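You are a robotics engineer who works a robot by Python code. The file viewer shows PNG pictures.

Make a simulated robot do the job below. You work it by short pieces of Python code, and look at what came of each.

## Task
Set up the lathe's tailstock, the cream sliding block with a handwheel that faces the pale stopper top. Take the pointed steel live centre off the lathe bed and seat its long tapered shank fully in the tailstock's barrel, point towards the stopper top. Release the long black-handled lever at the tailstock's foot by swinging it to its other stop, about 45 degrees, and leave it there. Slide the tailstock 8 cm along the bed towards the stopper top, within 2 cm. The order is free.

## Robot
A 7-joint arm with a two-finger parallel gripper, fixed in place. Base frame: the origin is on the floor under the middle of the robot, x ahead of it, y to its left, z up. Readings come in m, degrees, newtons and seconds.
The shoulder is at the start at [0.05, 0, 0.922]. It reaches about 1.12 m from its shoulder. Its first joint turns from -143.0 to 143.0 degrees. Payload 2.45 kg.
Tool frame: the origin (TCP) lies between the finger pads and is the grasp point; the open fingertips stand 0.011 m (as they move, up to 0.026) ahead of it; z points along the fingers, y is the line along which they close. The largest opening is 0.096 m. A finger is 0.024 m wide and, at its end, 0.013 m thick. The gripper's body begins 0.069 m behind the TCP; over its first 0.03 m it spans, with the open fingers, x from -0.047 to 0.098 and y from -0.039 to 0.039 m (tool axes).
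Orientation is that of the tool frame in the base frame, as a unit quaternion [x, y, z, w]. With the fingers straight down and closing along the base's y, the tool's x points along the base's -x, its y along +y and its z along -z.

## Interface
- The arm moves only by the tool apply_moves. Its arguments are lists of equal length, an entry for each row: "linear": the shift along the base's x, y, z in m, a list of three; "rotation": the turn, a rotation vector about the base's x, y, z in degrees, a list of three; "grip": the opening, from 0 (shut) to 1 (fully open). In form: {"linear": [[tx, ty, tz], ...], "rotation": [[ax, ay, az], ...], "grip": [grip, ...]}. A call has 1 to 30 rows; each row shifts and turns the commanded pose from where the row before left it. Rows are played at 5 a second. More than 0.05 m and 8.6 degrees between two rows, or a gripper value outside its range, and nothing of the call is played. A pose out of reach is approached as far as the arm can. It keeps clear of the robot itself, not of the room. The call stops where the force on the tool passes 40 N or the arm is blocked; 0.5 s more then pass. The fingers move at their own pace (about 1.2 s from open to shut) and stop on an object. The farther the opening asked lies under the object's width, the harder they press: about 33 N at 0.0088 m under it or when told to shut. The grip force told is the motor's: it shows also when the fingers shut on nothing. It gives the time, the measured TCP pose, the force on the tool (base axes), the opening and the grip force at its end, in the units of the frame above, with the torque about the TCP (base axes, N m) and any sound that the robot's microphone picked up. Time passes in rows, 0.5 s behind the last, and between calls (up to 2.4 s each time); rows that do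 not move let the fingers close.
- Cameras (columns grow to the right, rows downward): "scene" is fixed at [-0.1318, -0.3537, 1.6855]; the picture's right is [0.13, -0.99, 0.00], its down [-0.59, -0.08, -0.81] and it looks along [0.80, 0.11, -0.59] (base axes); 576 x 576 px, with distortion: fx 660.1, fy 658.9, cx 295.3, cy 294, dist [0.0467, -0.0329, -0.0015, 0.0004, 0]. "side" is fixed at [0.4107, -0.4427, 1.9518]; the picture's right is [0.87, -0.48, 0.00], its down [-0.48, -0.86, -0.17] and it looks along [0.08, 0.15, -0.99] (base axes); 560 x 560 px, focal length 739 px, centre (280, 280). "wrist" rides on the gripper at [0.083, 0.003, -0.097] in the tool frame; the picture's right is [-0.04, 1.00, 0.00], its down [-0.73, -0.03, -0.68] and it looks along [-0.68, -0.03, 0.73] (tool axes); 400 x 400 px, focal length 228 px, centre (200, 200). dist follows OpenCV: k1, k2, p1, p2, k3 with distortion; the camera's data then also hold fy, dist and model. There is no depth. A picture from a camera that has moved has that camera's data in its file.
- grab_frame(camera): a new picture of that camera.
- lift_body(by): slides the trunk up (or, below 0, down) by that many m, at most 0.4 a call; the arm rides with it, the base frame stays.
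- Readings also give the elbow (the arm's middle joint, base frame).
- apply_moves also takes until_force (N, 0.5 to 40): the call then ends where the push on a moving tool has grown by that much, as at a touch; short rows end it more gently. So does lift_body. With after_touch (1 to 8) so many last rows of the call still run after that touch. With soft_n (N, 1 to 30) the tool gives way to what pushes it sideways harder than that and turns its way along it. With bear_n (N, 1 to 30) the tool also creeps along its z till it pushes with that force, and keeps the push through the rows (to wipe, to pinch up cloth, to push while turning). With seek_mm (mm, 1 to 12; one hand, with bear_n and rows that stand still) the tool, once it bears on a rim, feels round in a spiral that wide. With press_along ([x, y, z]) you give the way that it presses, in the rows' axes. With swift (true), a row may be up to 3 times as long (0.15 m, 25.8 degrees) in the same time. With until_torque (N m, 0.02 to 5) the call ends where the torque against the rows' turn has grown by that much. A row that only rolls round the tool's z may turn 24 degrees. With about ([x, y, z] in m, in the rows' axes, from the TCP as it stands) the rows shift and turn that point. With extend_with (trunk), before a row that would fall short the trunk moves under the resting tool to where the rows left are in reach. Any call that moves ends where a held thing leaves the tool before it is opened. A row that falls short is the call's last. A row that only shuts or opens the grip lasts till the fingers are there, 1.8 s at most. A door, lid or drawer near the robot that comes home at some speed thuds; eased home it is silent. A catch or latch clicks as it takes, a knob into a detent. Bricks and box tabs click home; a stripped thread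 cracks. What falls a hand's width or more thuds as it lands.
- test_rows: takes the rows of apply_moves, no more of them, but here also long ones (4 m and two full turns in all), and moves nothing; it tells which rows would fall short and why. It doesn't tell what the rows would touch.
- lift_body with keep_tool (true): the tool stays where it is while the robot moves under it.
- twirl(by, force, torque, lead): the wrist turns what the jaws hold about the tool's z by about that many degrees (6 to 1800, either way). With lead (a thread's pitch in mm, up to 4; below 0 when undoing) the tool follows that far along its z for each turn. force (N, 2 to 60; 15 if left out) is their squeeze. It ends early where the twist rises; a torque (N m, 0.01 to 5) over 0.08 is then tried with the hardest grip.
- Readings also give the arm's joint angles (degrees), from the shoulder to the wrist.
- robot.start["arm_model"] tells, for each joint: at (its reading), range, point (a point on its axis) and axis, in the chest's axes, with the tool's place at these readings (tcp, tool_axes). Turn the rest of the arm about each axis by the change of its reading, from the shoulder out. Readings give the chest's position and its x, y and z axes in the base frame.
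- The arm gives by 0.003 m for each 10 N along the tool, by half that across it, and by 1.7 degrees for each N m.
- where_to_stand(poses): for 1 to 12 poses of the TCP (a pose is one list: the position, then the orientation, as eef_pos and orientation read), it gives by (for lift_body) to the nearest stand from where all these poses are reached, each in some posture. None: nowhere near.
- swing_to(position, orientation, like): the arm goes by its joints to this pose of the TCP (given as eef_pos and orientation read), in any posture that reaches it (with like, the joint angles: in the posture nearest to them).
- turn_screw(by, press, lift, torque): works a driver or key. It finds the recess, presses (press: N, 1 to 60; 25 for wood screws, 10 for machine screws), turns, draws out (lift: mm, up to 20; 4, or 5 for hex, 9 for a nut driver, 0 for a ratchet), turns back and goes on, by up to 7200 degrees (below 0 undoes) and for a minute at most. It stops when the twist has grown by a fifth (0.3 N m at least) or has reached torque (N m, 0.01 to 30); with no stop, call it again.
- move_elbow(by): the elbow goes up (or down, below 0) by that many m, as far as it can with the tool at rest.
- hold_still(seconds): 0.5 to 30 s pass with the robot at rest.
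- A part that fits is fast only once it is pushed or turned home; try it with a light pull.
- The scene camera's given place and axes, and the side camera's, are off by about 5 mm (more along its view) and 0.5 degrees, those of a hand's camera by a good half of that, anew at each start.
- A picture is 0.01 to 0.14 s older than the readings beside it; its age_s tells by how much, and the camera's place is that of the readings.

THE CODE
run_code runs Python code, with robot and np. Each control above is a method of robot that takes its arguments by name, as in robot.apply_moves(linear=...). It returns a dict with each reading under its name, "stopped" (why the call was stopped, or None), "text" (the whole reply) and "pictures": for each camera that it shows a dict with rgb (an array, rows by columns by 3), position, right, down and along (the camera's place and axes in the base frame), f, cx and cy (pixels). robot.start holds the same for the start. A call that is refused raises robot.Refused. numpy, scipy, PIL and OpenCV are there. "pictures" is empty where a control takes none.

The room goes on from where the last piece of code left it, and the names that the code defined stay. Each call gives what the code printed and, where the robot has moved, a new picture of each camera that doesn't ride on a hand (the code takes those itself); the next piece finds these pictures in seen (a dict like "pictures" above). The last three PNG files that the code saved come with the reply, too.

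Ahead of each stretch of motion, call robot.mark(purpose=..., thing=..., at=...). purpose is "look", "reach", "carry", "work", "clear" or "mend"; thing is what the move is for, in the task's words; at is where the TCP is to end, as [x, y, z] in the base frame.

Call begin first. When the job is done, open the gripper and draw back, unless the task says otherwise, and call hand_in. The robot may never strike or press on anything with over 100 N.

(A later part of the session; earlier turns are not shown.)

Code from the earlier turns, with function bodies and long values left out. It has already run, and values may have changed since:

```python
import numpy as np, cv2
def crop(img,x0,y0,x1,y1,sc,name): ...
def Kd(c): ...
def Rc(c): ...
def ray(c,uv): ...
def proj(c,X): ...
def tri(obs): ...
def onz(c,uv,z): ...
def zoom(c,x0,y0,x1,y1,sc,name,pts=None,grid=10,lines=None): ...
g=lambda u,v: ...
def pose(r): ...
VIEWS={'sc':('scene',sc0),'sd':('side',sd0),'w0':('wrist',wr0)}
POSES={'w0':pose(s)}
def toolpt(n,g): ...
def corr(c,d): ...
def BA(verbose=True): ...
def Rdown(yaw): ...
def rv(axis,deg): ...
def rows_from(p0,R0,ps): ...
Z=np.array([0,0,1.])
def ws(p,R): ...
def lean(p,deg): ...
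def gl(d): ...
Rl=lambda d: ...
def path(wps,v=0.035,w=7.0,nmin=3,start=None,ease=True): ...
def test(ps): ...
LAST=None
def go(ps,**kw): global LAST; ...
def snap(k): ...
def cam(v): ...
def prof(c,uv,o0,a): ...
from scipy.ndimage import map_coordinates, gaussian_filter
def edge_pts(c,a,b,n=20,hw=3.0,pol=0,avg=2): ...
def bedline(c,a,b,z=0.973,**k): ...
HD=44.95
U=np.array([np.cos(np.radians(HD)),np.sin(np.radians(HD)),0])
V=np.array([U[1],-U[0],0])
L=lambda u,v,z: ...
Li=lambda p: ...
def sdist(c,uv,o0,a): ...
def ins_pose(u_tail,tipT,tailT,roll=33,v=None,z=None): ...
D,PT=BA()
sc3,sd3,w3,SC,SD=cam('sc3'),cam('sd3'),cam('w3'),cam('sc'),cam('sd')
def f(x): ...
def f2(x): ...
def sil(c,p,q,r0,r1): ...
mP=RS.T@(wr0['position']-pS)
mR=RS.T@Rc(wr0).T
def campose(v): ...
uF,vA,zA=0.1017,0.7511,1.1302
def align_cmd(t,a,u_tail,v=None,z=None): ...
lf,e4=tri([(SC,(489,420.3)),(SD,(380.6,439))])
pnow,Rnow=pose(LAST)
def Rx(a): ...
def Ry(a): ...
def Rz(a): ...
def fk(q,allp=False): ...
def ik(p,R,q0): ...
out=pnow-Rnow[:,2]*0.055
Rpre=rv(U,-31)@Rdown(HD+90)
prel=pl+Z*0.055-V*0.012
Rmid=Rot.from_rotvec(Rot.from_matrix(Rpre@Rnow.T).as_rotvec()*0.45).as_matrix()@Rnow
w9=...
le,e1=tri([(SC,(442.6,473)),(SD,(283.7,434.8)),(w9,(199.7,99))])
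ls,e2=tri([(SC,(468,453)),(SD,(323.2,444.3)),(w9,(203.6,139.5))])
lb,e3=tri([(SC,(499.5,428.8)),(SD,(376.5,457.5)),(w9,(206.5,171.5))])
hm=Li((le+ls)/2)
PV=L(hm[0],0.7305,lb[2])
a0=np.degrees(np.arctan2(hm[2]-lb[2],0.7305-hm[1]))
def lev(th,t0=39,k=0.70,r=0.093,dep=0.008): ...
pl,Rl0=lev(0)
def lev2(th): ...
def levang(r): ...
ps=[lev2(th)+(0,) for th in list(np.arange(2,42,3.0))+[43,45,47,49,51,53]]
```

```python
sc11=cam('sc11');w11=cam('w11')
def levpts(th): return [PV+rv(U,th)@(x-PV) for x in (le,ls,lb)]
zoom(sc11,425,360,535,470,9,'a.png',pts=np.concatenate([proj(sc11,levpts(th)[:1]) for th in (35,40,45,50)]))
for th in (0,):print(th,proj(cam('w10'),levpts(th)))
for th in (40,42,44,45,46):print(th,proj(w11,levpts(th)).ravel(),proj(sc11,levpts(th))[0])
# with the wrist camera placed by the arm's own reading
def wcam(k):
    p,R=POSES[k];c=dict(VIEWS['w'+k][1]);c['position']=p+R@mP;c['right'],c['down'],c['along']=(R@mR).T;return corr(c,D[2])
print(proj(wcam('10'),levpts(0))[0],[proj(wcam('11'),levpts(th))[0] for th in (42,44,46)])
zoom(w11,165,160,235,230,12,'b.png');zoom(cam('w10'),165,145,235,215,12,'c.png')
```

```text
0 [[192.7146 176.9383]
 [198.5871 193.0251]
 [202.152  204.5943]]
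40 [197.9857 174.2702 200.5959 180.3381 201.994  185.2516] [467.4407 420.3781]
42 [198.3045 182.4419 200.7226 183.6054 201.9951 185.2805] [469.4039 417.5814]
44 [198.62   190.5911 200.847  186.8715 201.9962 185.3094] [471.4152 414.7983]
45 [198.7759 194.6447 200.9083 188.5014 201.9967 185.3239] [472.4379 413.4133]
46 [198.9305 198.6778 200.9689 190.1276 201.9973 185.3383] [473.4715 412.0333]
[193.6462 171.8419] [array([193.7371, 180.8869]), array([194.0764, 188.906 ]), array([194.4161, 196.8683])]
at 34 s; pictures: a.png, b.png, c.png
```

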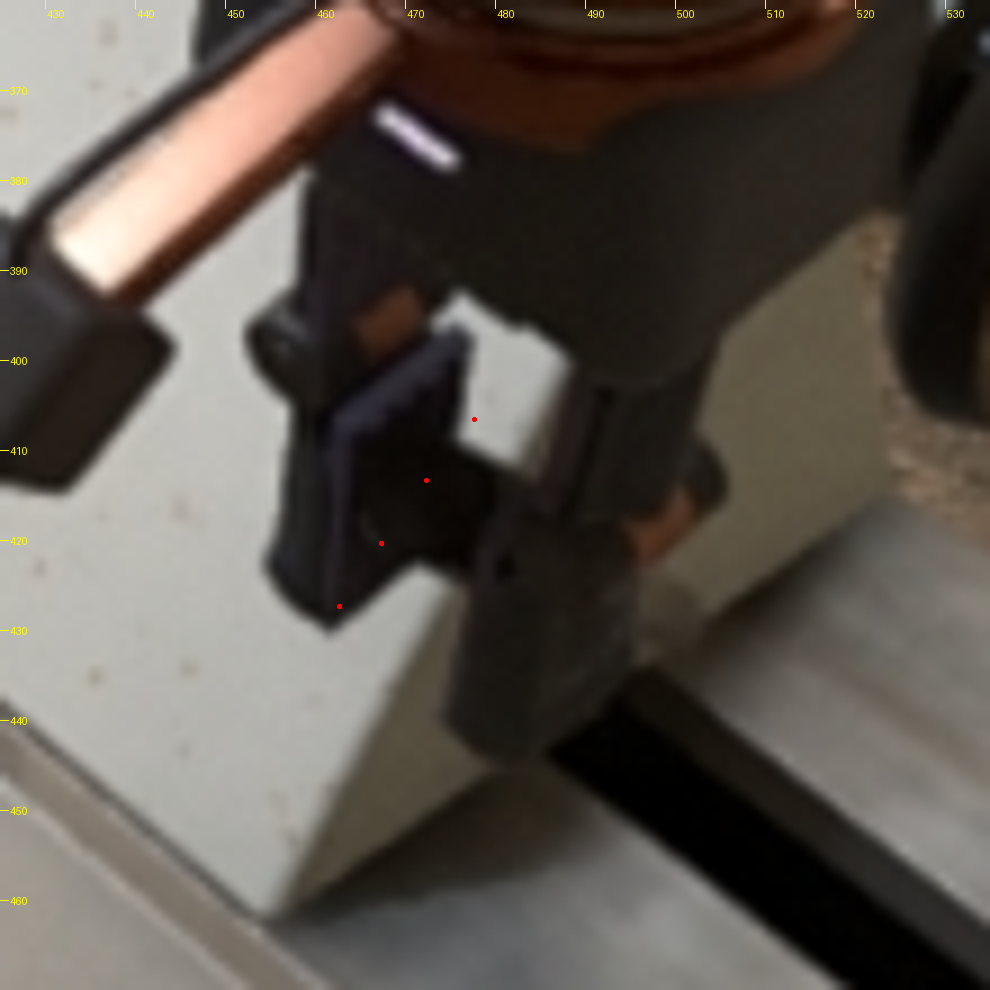

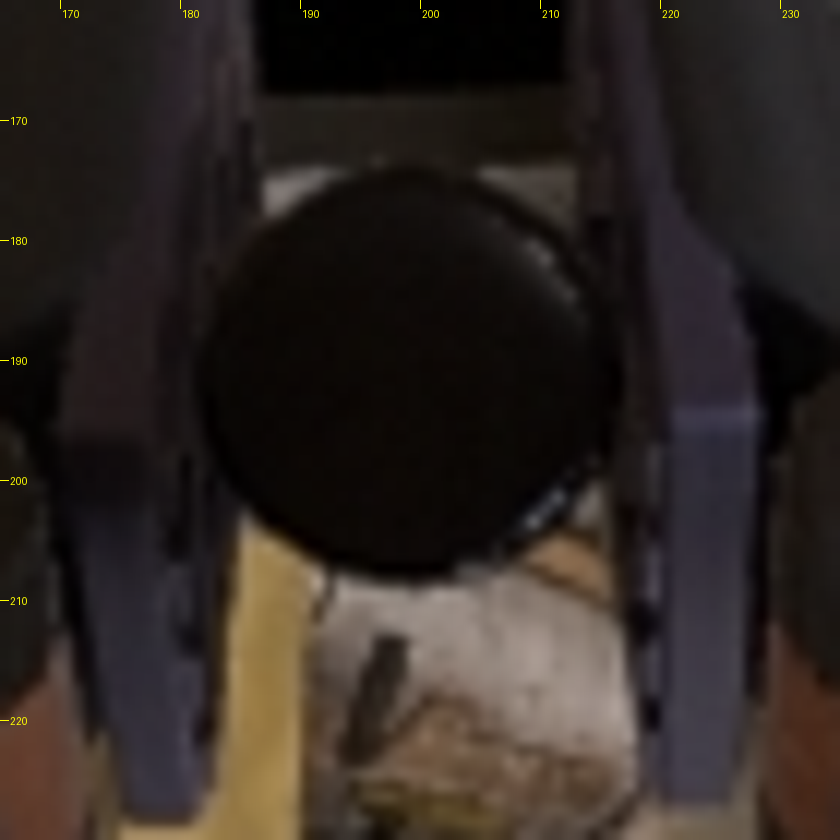

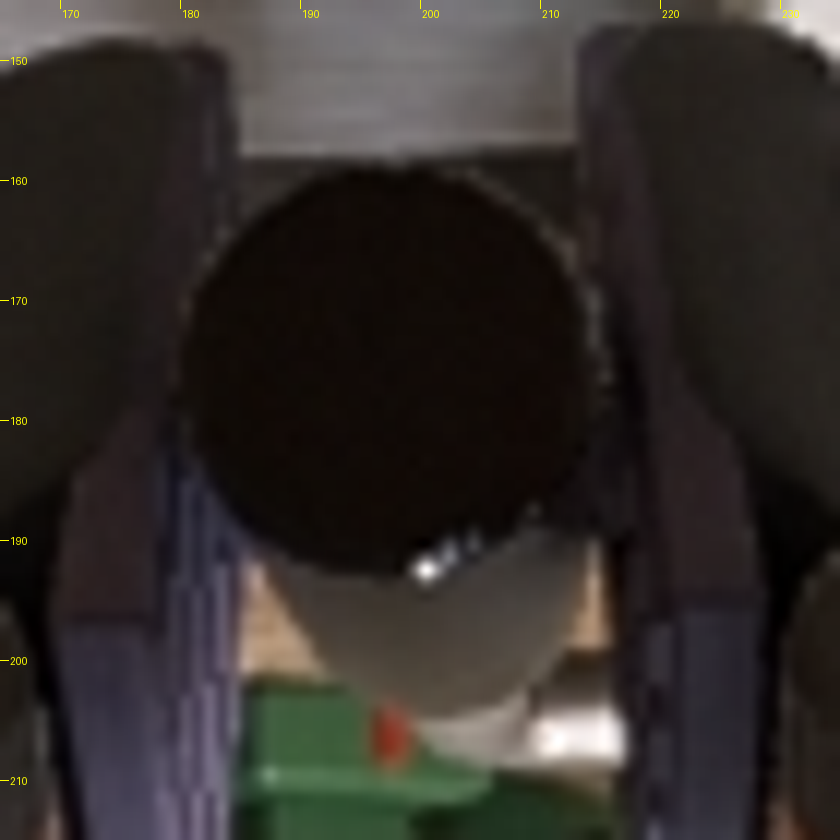

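```python
def onu(c,uv,u):
    o,v=ray(c,uv);return Li(o+v*(u-o@U)/(v@U))
print('neck',onu(cam('w3'),(181.5,263.5),.091)-[0,vA,zA],onu(cam('w4'),(178.5,250),.091)-[0,vA,zA])
pnow,Rnow=pose(LAST)
RHO=23
Rs=rv(U,-RHO)@Rdown(HD);pSl=L(0.004,vA,zA)-Rs[:,2]*0.018
preS=pSl-Rs[:,2]*0.05
Rup=rv(U,-5)@Rnow
ps=path([(pnow+Z*0.05-V*0.008,Rup,0.45),(preS,Rs,0.78)],v=0.022,w=5.6,start=[pnow,Rnow,0.42])
q=np.array(LAST['joint angles'])
full=ps+[(pSl,Rs,.78),(pSl+U*.04,Rs,.5),(pSl+U*.085,Rs,.5)]
for p,R,g_ in full:
    q,e=ik(p,R,q);h=g_*.048+.007
    print(np.round(q,0),round(e,1),Li(p),'tips',np.round(Li(p+R@[0,h,.026]),3),np.round(Li(p+R@[0,-h,.026]),3))
test([(pnow,Rnow,.42)]+full)
r_=rows_from(pnow,Rnow,ps);print(np.linalg.norm(r_['rotation'],axis=1).max(),np.linalg.norm(r_['linear'],axis=1).max())
```

```text
neck [ 0.091  -0.0183 -0.0221] [ 0.091  -0.0203 -0.0218]
[  9.  12.  25.   5. -36.  32. -12.] 0.0 [-0.0436  0.6568  1.1091] tips [-0.016  0.66   1.084] [-0.07   0.661  1.083]
[  9.  11.  25.   6. -38.  32. -11.] 0.0 [-0.0437  0.6538  1.1267] tips [-0.015  0.658  1.102] [-0.071  0.659  1.101]
[  9.  10.  25.   6. -39.  31. -10.] 0.0 [-0.0436  0.6506  1.1475] tips [-0.015  0.656  1.123] [-0.071  0.657  1.121]
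[  9.  10.  25.   6. -39.  31. -10.] 0.0 [-0.0435  0.6504  1.1544] tips [-0.013  0.656  1.13 ] [-0.071  0.657  1.128]
[  9.  10.  25.   7. -39.  31.  -9.] 0.0 [-0.0431  0.6508  1.1595] tips [-0.012  0.657  1.136] [-0.071  0.658  1.133]
[  8.   9.  25.   7. -39.  31.  -7.] 0.0 [-0.0424  0.6516  1.1642] tips [-0.01   0.659  1.141] [-0.071  0.658  1.137]
[  8.   9.  25.   7. -40.  31.  -5.] 0.0 [-0.0414  0.6528  1.1685] tips [-0.008  0.662  1.147] [-0.071  0.659  1.141]
[  8.   9.  26.   7. -40.  30.  -2.] 0.0 [-0.0401  0.6544  1.1724] tips [-0.006  0.665  1.151] [-0.07   0.659  1.144]
[  7.   8.  26.   7. -41.  30.   2.] 0.0 [-0.0384  0.6566  1.1759] tips [-0.004  0.67   1.156] [-0.068  0.66   1.147]
[  6.   8.  26.   7. -41.  30.   7.] 0.0 [-0.0363  0.6593  1.179 ] tips [-0.002  0.675  1.16 ] [-0.067  0.661  1.149]
[  6.   8.  26.   7. -42.  29.  12.] 0.0 [-0.034   0.6625  1.1818] tips [0.001 0.682 1.164] [-0.064  0.661  1.151]
[  5.   8.  26.   7. -42.  29.  18.] 0.0 [-0.0312  0.6664  1.1843] tips [0.003 0.689 1.168] [-0.061  0.662  1.152]
[  4.   8.  26.   7. -43.  29.  24.] 0.0 [-0.0281  0.6709  1.1864] tips [0.005 0.698 1.172] [-0.057  0.664  1.153]
[  3.   8.  26.   6. -43.  29.  31.] 0.0 [-0.0247  0.6762  1.1881] tips [0.006 0.707 1.175] [-0.053  0.665  1.154]
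[  1.   9.  26.   5. -43.  29.  38.] 0.0 [-0.0209  0.6822  1.1896] tips [0.007 0.717 1.178] [-0.047  0.667  1.154]
[ -0.  10.  26.   4. -42.  30.  44.] 0.0 [-0.0167  0.6889  1.1908] tips [0.008 0.728 1.181] [-0.039  0.67   1.153]
[ -1.  11.  26.   3. -40.  30.  51.] 0.0 [-0.0121  0.6965  1.1917] tips [0.008 0.74  1.183] [-0.031  0.674  1.153]
[ -1.  13.  26.   1. -37.  31.  58.] 0.0 [-0.0071  0.7049  1.1923] tips [0.007 0.752 1.185] [-0.021  0.679  1.152]
[  1.  15.  24.  -0. -32.  32.  66.] 0.0 [-0.0018  0.7143  1.1927] tips [0.006 0.764 1.186] [-0.009  0.685  1.152]
[  3.  16.  23.  -1. -28.  33.  72.] 0.0 [0.002  0.721  1.1928] tips [0.005 0.772 1.186] [-0.     0.691  1.152]
[  4.  17.  23.  -2. -27.  34.  76.] 0.0 [0.004  0.7245 1.1928] tips [0.004 0.776 1.186] [0.004 0.694 1.151]
[  3.  18.  25.  -1. -25.  32.  76.] 0.0 [0.004  0.7441 1.1468] tips [0.004 0.795 1.14 ] [0.004 0.713 1.105]
[ -1.  18.  25.  -1. -26.  32.  79.] 0.0 [0.044  0.7441 1.1468] tips [0.044 0.783 1.135] [0.044 0.726 1.111]
[ -4.  18.  24.  -2. -26.  32.  82.] 0.0 [0.089  0.7441 1.1468] tips [0.089 0.783 1.135] [0.089 0.726 1.111]
25 every row is in reach
9.429569619404619 0.02099641750725321
at 34 s; pictures: scene, side
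```

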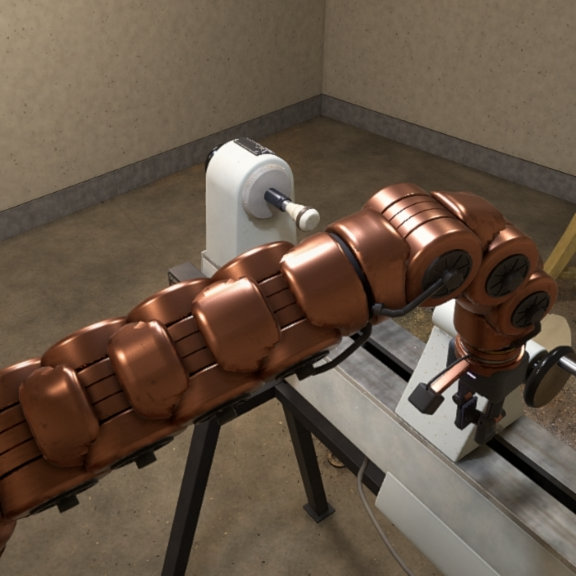

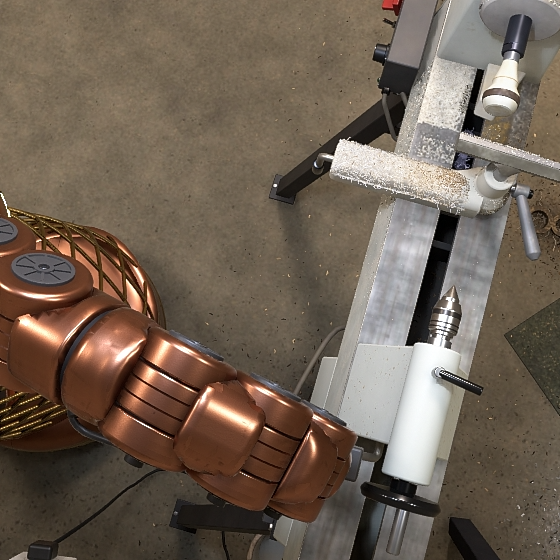

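```python
Rup=rv(Z,-6)@rv(U,-5)@Rnow
ps=path([(pnow+Z*0.05-V*0.008,Rup,0.47),(preS,Rs,0.78)],v=0.020,w=5.4,start=[pnow,Rnow,0.42])
r_=rows_from(pnow,Rnow,ps);mx=np.linalg.norm(r_['rotation'],axis=1).max();print(mx)
if mx<8.55 and test([(pnow,Rnow,.42)]+ps):
    robot.mark(purpose='clear',thing='long black-handled lever',at=pnow.tolist())
    go([(pnow,Rnow,0.42)])
    if LAST['width']>0.035 and not LAST['stopped']:
        robot.mark(purpose='reach',thing='tailstock',at=pSl.tolist())
        go(ps);snap('12')
        w12=cam('w12')
        zoom(w12,0,0,400,400,3,'a.png',grid=20,pts=proj(w12,levpts(44)),lines=sil(w12,L(-.052,vA,zA),L(.06,vA,zA),.0257,.0257))
        c=cam('sc12');zoom(c,425,360,535,470,9,'b.png',pts=np.concatenate([proj(c,levpts(th)[:1]) for th in (35,40,45,50)]))
```

```text
7.252069427633542
22 every row is in reach
time: 35.3
eef_pos: [0.4343, -0.4969, 1.1006]
orientation: [0.371, 0.926, -0.013, 0.07]
ft_force: [0.5, -0.1, 0.0]
mean force: [-0.37, 0.21, 0.09]
wrist_torque: [0.04, -0.01, 0.01]
width: 0.0408
grip_force: 0.0
joint angles: [9.8, 13.2, 25.1, 5.0, -34.0, 32.3, -13.5]
elbow: [0.2759, -0.2856, 1.3532]
joints allow a turn about the tool's z of: [200.0, -160.0]
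trunk travel left (down, up): [-0.582, 0.058]
chest position: [0.0009, -0.0012, 1.0074]
chest axes: [[1.0, 0.0, 0.0], [0.0, 1.0, 0.0001], [0.0, -0.0001, 1.0]]
err mm [ 0.  -0.2 -0.2] deg [-0.008   0.0015  0.1061]
time: 39.9
eef_pos: [0.5155, -0.5112, 1.1925]
orientation: [0.906, 0.374, 0.078, 0.179]
ft_force: [0.0, -0.2, 0.3]
wrist_torque: [-0.01, -0.03, 0.05]
width: 0.0731
grip_force: 0.1
joint angles: [6.8, 16.4, 21.7, -1.0, -25.6, 33.3, 76.9]
elbow: [0.3317, -0.2517, 1.3625]
joints allow a turn about the tool's z of: [100.0, -250.0]
trunk travel left (down, up): [-0.582, 0.058]
chest position: [0.001, -0.0012, 1.0075]
chest axes: [[1.0, 0.0002, 0.0], [-0.0002, 1.0, 0.0001], [0.0, -0.0001, 1.0]]
err mm [ 0.7961 -1.2588 -0.2943] deg [ 0.6351  0.0307 -0.0012]
at 40 s; pictures: scene, side, a.png, b.png
```

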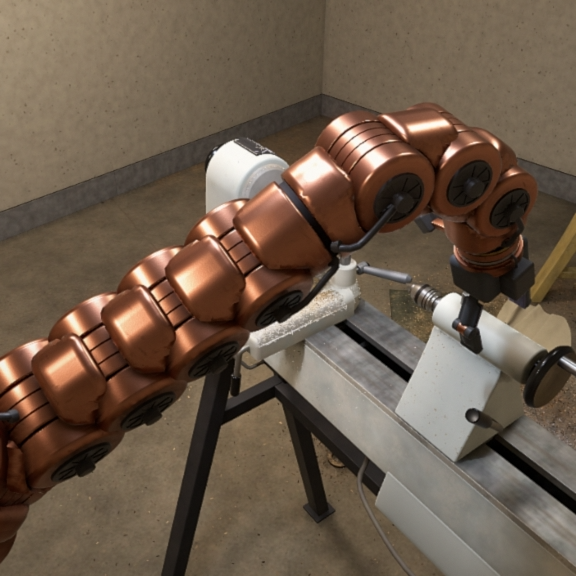

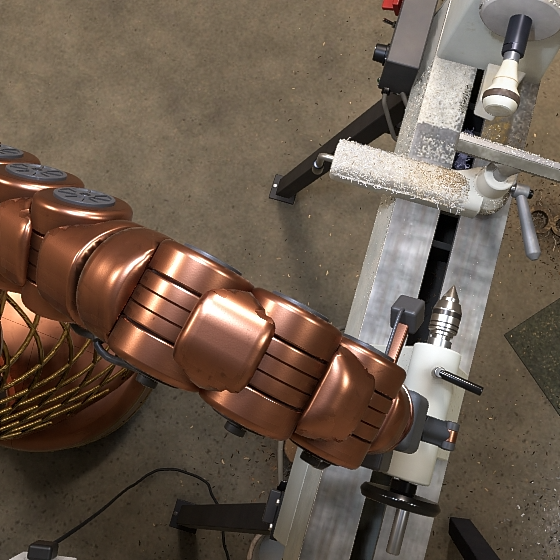

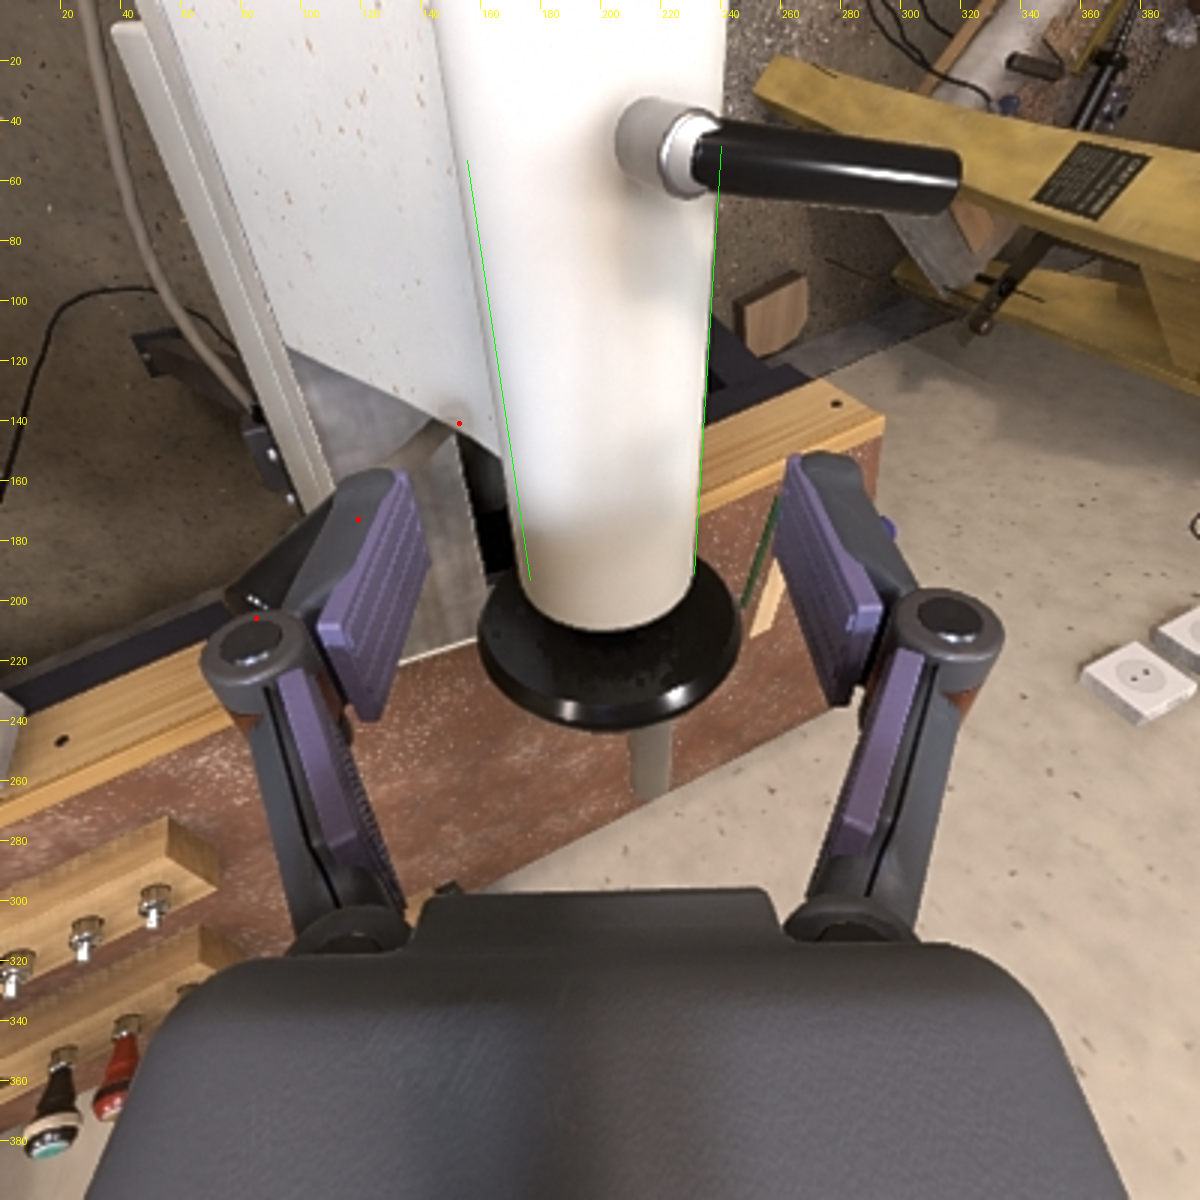

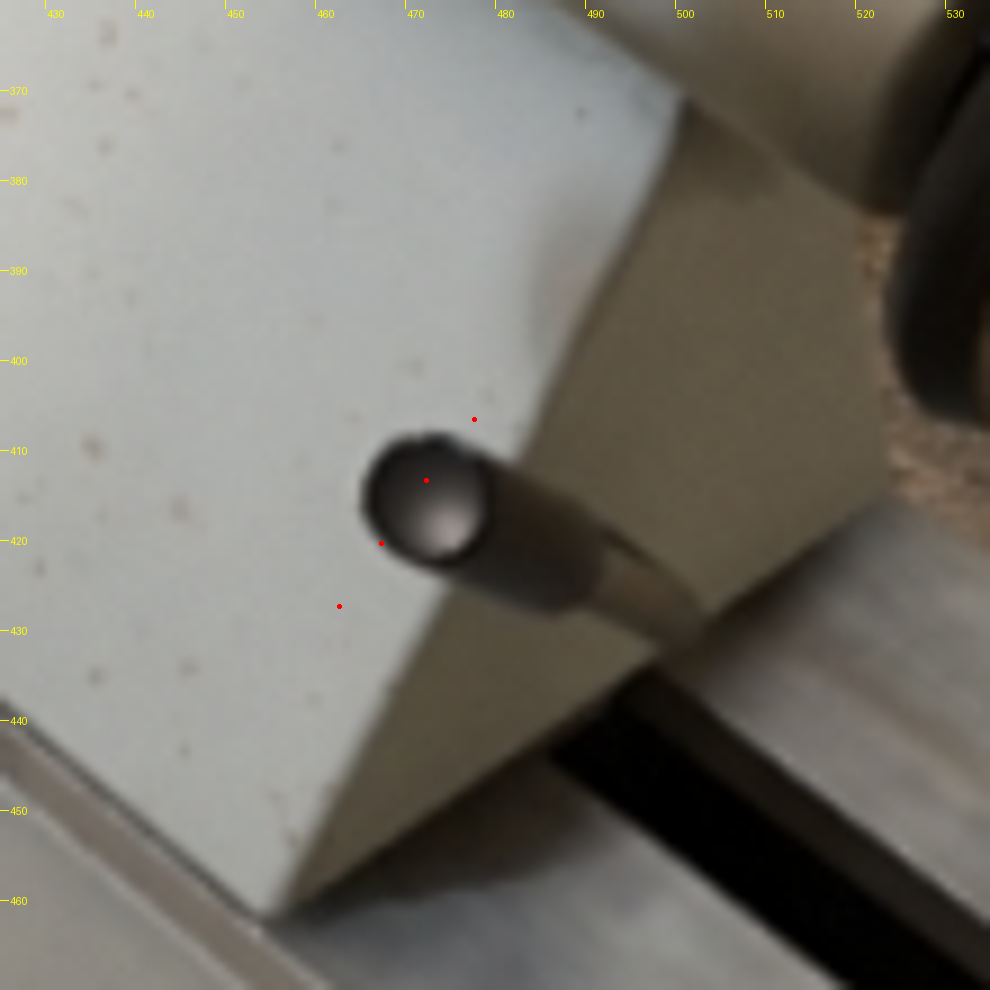

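```python
pS2=pSl-Rs[:,1]*0.0008
ps=path([(pS2,Rs,0.74)],v=0.018)+[(pS2,Rs,0.74),(pS2,Rs,0.0)]
if test(ps+[(pS2+U*0.09,Rs,0)]):
    robot.mark(purpose='reach',thing='tailstock',at=pS2.tolist())
    go(ps);snap('13');m13=pose(LAST)[0]
    print('F',Li(np.array(LAST['ft_force'])))
    zoom(cam('w13'),0,0,400,400,3,'a.png',grid=20)
    zoom(cam('sc13'),400,270,576,430,6,'b.png',grid=20)
```

```text
8 every row is in reach
time: 42.4
eef_pos: [0.5281, -0.525, 1.1449]
orientation: [0.906, 0.375, 0.077, 0.179]
ft_force: [2.2, -3.8, 4.9]
mean force: [1.23, -2.26, 1.48]
wrist_torque: [0.59, 0.37, -0.07]
width: 0.0513
grip_force: 32.4
joint angles: [6.3, 17.4, 23.2, -0.2, -23.6, 31.3, 76.7]
elbow: [0.3404, -0.2644, 1.334]
joints allow a turn about the tool's z of: [100.0, -250.0]
trunk travel left (down, up): [-0.582, 0.058]
chest position: [0.0009, -0.0013, 1.0075]
chest axes: [[1.0, -0.0001, 0.0], [0.0001, 1.0, 0.0002], [0.0, -0.0002, 1.0]]
err mm [ 0.114  -1.7535 -1.5565] deg [0.5833 0.1556 0.0815]
F [-1.1277  4.2436  4.9   ]
at 42 s; pictures: scene, side, a.png, b.png
```

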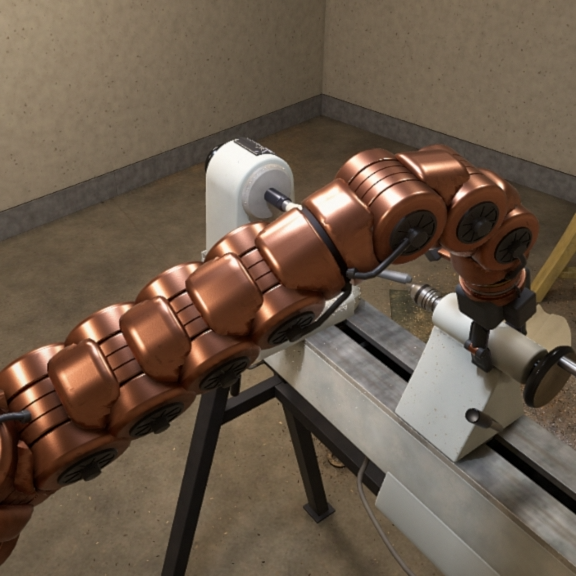

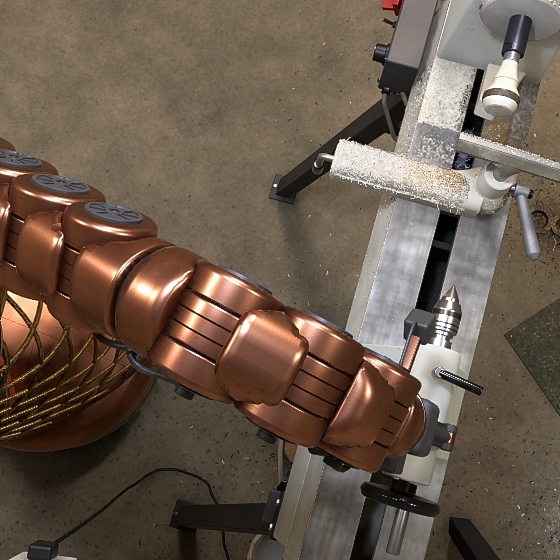

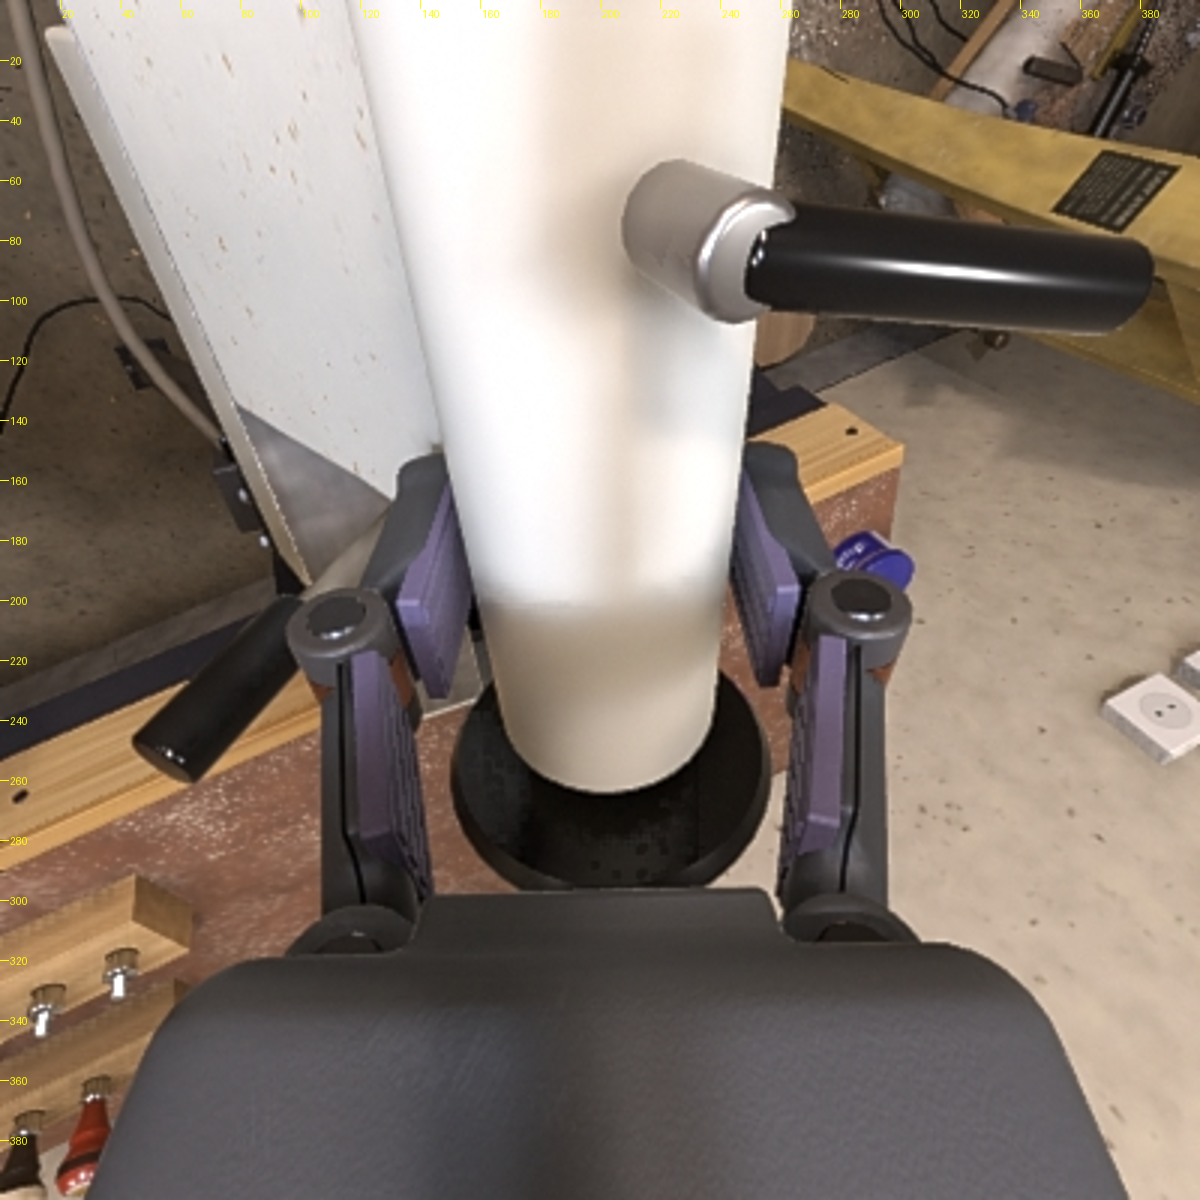

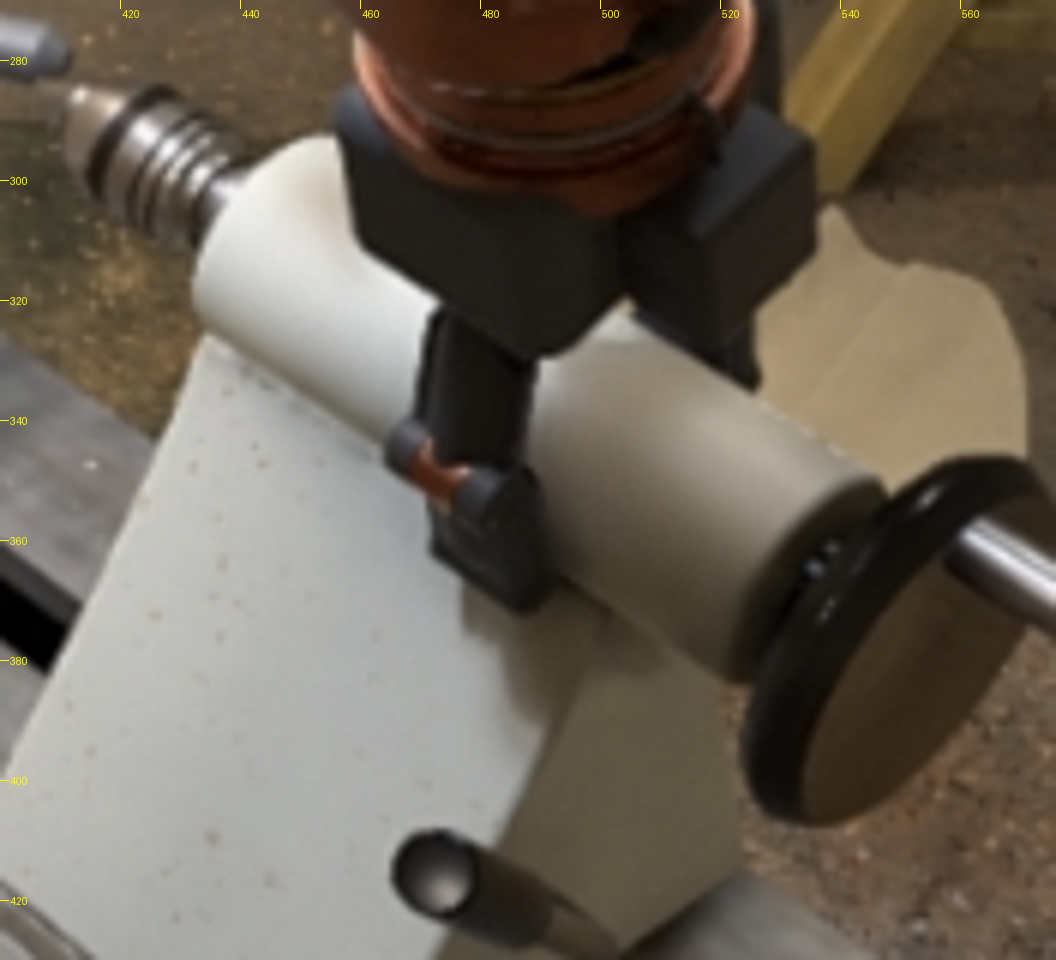

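```python
pb0=pS2+V*0.0008+Z*0.0003
def shift_now(k):
    # travel of the tailstock from its front foot corner / spots in the scene picture, by template match
    a=VIEWS['sc13'][1]['rgb'].astype(np.float32).mean(2);b=VIEWS['sc'+k][1]['rgb'].astype(np.float32).mean(2)
    P=levpts(44)[0];best=[]
    c0=proj(SC,P)[0];gx,gy=np.meshgrid(np.arange(-11,5.),np.arange(-11,12.))
    T=map_coordinates(a,[c0[1]+gy-.5,c0[0]+gx-.5],order=1).ravel()
    for d in np.arange(-.01,.11,.0002):
        c=proj(SC,P+U*d)[0];k_=((P-SC['position'])@SC['along'])/((P+U*d-SC['position'])@SC['along'])
        S=map_coordinates(b,[c[1]+gy*k_-.5,c[0]+gx*k_-.5],order=1).ravel();best.append((np.corrcoef(T,S)[0,1],d))
    return max(best)
robot.mark(purpose='work',thing='tailstock',at=(pb0+U*0.08).tolist())
go([(pb0+U*d,Rs,0) for d in (0.003,0.007,0.012,0.017,0.022,0.026)],until_force=24);snap('14')
went=Li(pose(LAST)[0]-m13);sh=shift_now('14');print('went',went*1000,'F',Li(np.array(LAST['ft_force'])),sh)
if not LAST['stopped'] and sh[0]>0.85 and abs(sh[1]-went[0])<0.003 and went[0]>0.012:
    rest=0.080-sh[1]
    go([(pb0+U*(0.026+d),Rs,0) for d in np.linspace(0,rest,13)[1:]],until_force=20);snap('15')
    print('went',Li(pose(LAST)[0]-m13)*1000,'F',Li(np.array(LAST['ft_force'])),shift_now('15'))
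    zoom(cam('w15'),0,0,400,400,2,'a.png',grid=20)
else:
    zoom(cam('w14'),0,0,400,400,2,'a.png',grid=20)
```

```text
time: 44.1
eef_pos: [0.544, -0.5112, 1.1454]
orientation: [0.906, 0.375, 0.075, 0.182]
ft_force: [-7.2, -6.2, 1.9]
wrist_torque: [-0.21, 0.12, -0.03]
width: 0.0513
grip_force: 33.2
joint angles: [3.7, 17.3, 23.5, -0.1, -25.1, 31.1, 78.6]
elbow: [0.348, -0.2514, 1.3322]
joints allow a turn about the tool's z of: [90.0, -260.0]
trunk travel left (down, up): [-0.582, 0.058]
chest position: [-0.0008, -0.0015, 1.0077]
chest axes: [[1.0, 0.0, 0.0004], [0.0, 1.0, 0.0004], [-0.0004, -0.0004, 1.0]]
err mm [-2.952  -5.756  -1.3565] deg [0.1859 0.2342 0.0131]
went [21.0024  1.4666  0.5   ] F [-9.4758 -0.6988  1.9   ] (np.float64(0.9905535429144489), np.float64(0.019800000000000074))
time: 47.0
eef_pos: [0.587, -0.4666, 1.1457]
orientation: [0.906, 0.375, 0.075, 0.181]
ft_force: [-9.7, -3.8, -0.2]
wrist_torque: [-0.25, -0.11, 0.1]
width: 0.0513
grip_force: 32.4
joint angles: [-0.8, 17.5, 22.8, -0.1, -26.4, 31.0, 84.1]
elbow: [0.3748, -0.22, 1.3326]
joints allow a turn about the tool's z of: [90.0, -260.0]
trunk travel left (down, up): [-0.582, 0.058]
chest position: [-0.0008, -0.0014, 1.0077]
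chest axes: [[1.0, 0.0, 0.0004], [0.0, 1.0, 0.0003], [-0.0004, -0.0003, 1.0]]
err mm [-2.557  -3.6867 -1.0565] deg [0.2897 0.2772 0.0218]
went [82.9439  0.2812  0.8   ] F [-9.5496 -4.1636 -0.2   ] (np.float64(0.9330084858837108), np.float64(0.07960000000000024))
at 47 s; pictures: scene, side, a.png
```

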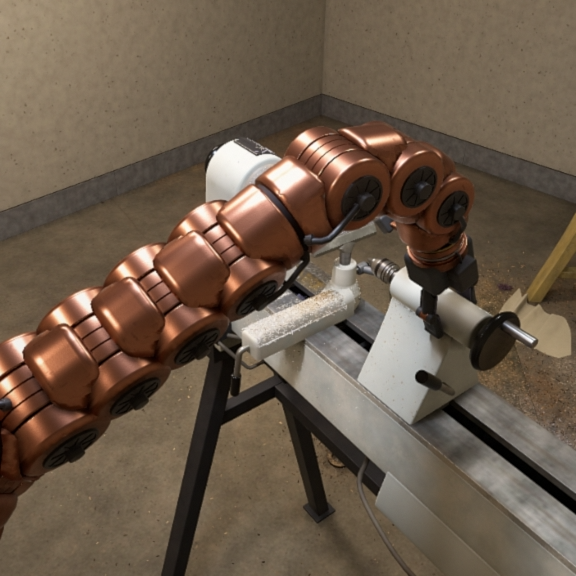

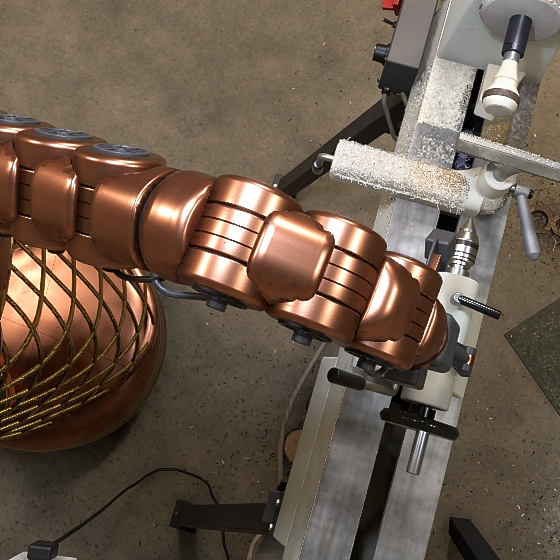

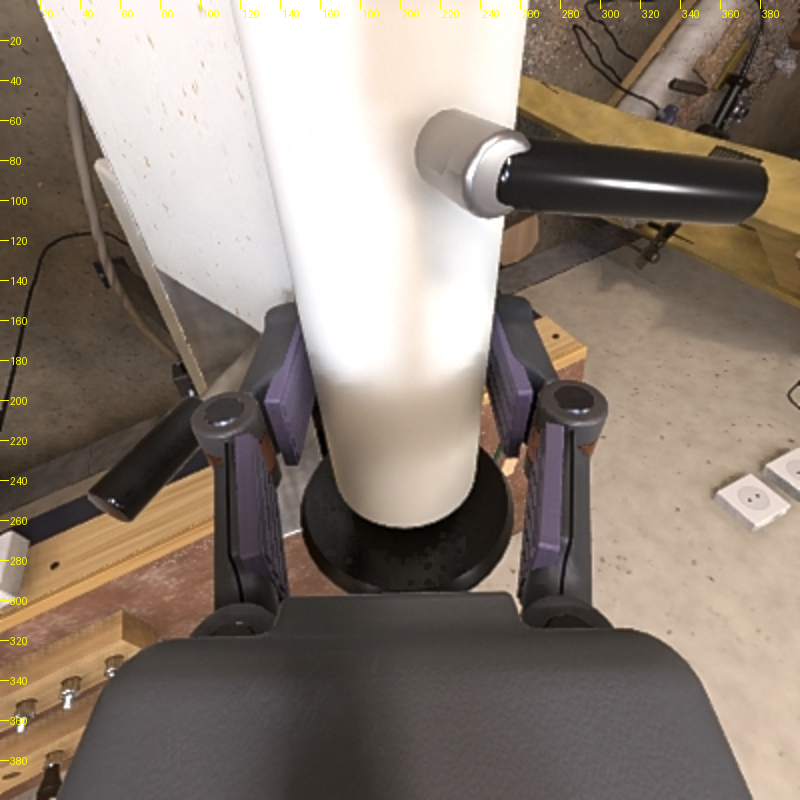

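```python
pnow,Rnow=pose(LAST)
prx=pnow-U*0.0005
fin=prx-Rs[:,2]*0.06+Z*0.06-V*0.13
ps=path([(prx-Rs[:,2]*0.06,Rs,0.85),(fin,Rs,1.0)],v=0.028,start=[prx,Rs,0.8])
if test([(prx,Rs,0),(prx,Rs,0.8)]+ps):
    robot.mark(purpose='clear',thing='tailstock',at=fin.tolist())
    go([(prx,Rs,0),(prx,Rs,0.8)]+ps);snap('16')
    print(shift_now('16'))
    c=cam('sd16');d=U*0.080
    tipS=onz(SD,(454.3,284.3),zA)
    X=[PT['tsf']+d,PT['slevend']+d,tipS+d,levpts(44)[0]+d,PT['bore']+d]
    zoom(c,310,190,530,490,4,'a.png',pts=proj(c,X),grid=20)
    c=cam('sc16');zoom(c,320,220,550,440,5,'b.png',pts=proj(c,X),grid=20)
```

```text
12 every row is in reach
time: 50.2
eef_pos: [0.4806, -0.3609, 1.2604]
orientation: [0.905, 0.375, 0.079, 0.186]
ft_force: [-0.3, 0.2, 0.5]
wrist_torque: [-0.03, -0.01, 0.0]
width: 0.0958
grip_force: 0.1
joint angles: [6.1, 3.9, 17.0, 13.2, -42.2, 29.0, 107.0]
elbow: [0.2049, -0.1809, 1.4689]
joints allow a turn about the tool's z of: [70.0, -280.0]
trunk travel left (down, up): [-0.582, 0.058]
chest position: [-0.0003, -0.0012, 1.0077]
chest axes: [[1.0, 0.0, -0.0001], [0.0, 1.0, 0.0001], [0.0001, -0.0001, 1.0]]
err mm [ 2.3603 -2.5426 -0.5303] deg [-0.0785 -0.3611  0.1055]
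(np.float64(0.9873782323248667), np.float64(0.08000000000000024))
at 50 s; pictures: scene, side, a.png, b.png
```

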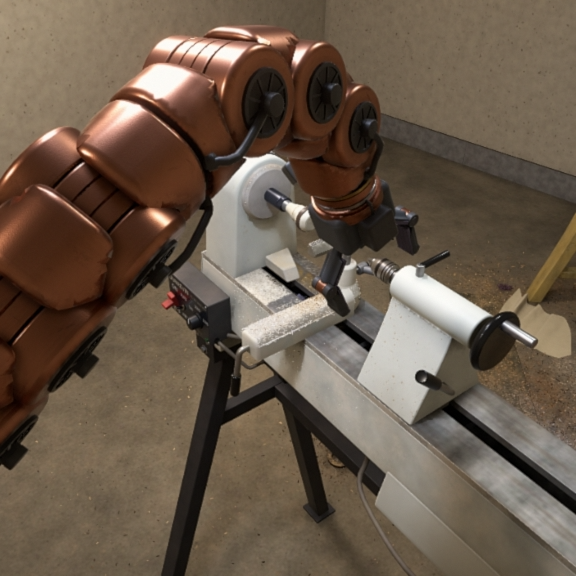

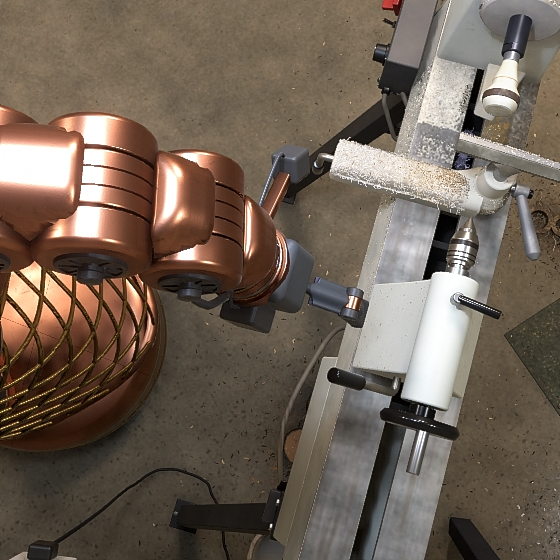

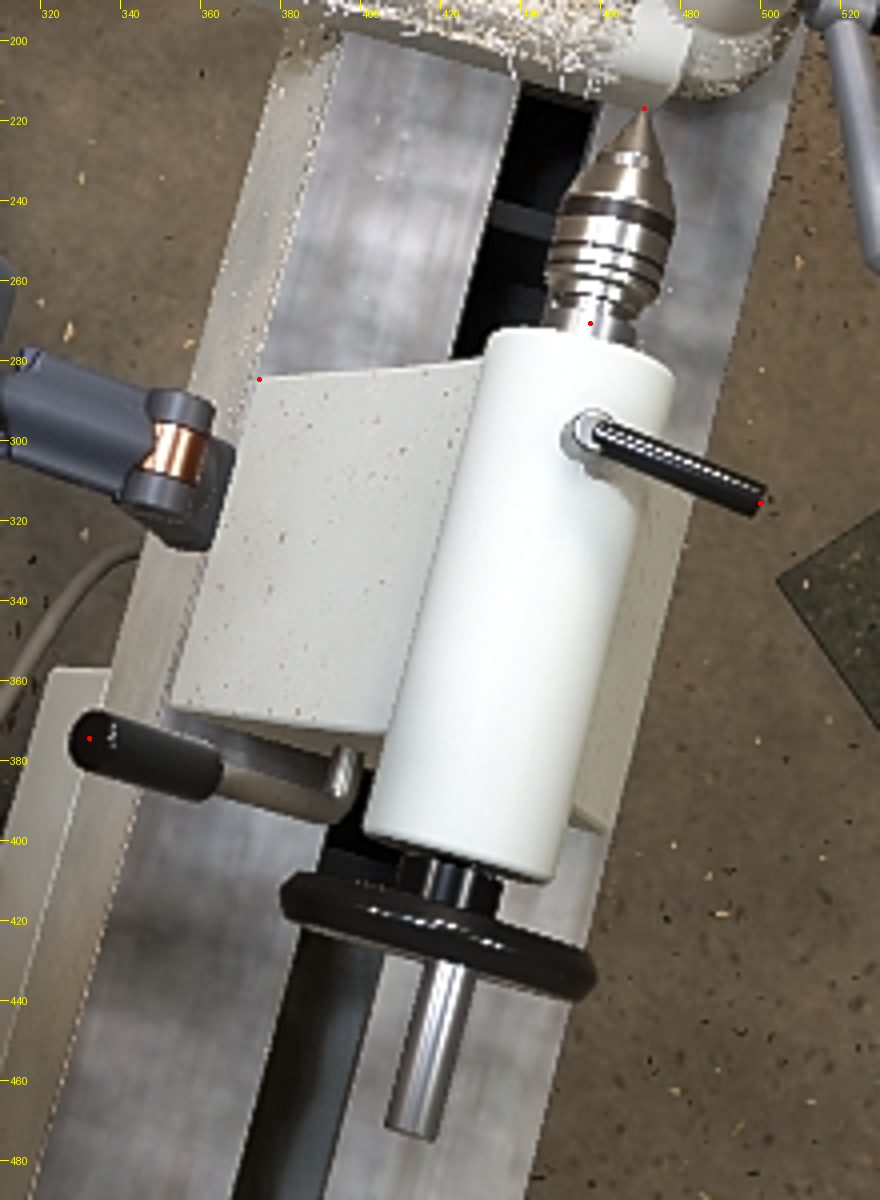

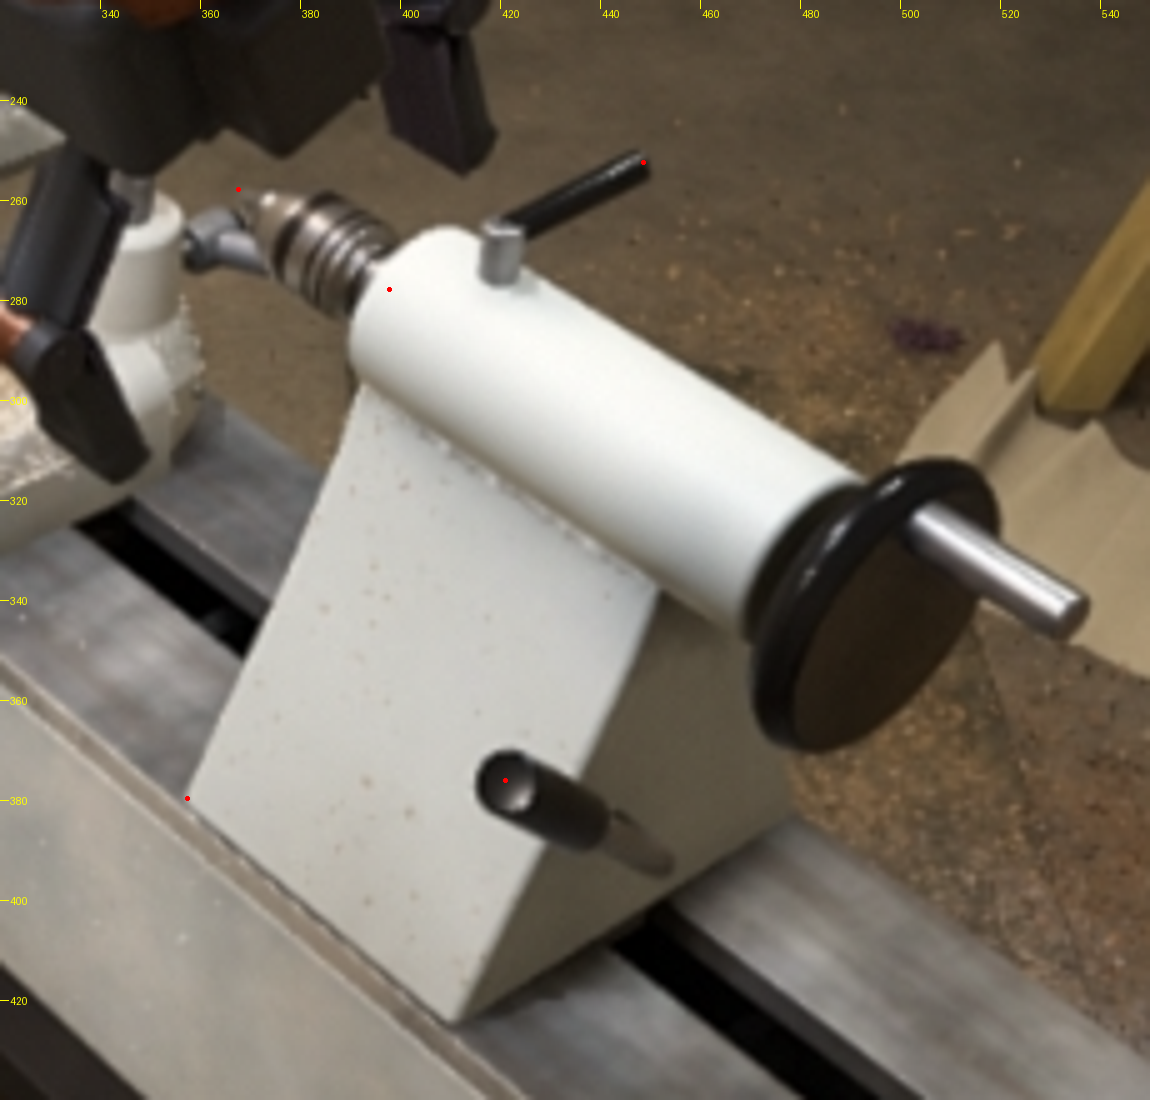

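Request:
hand_in()

```text
Handed in.
```

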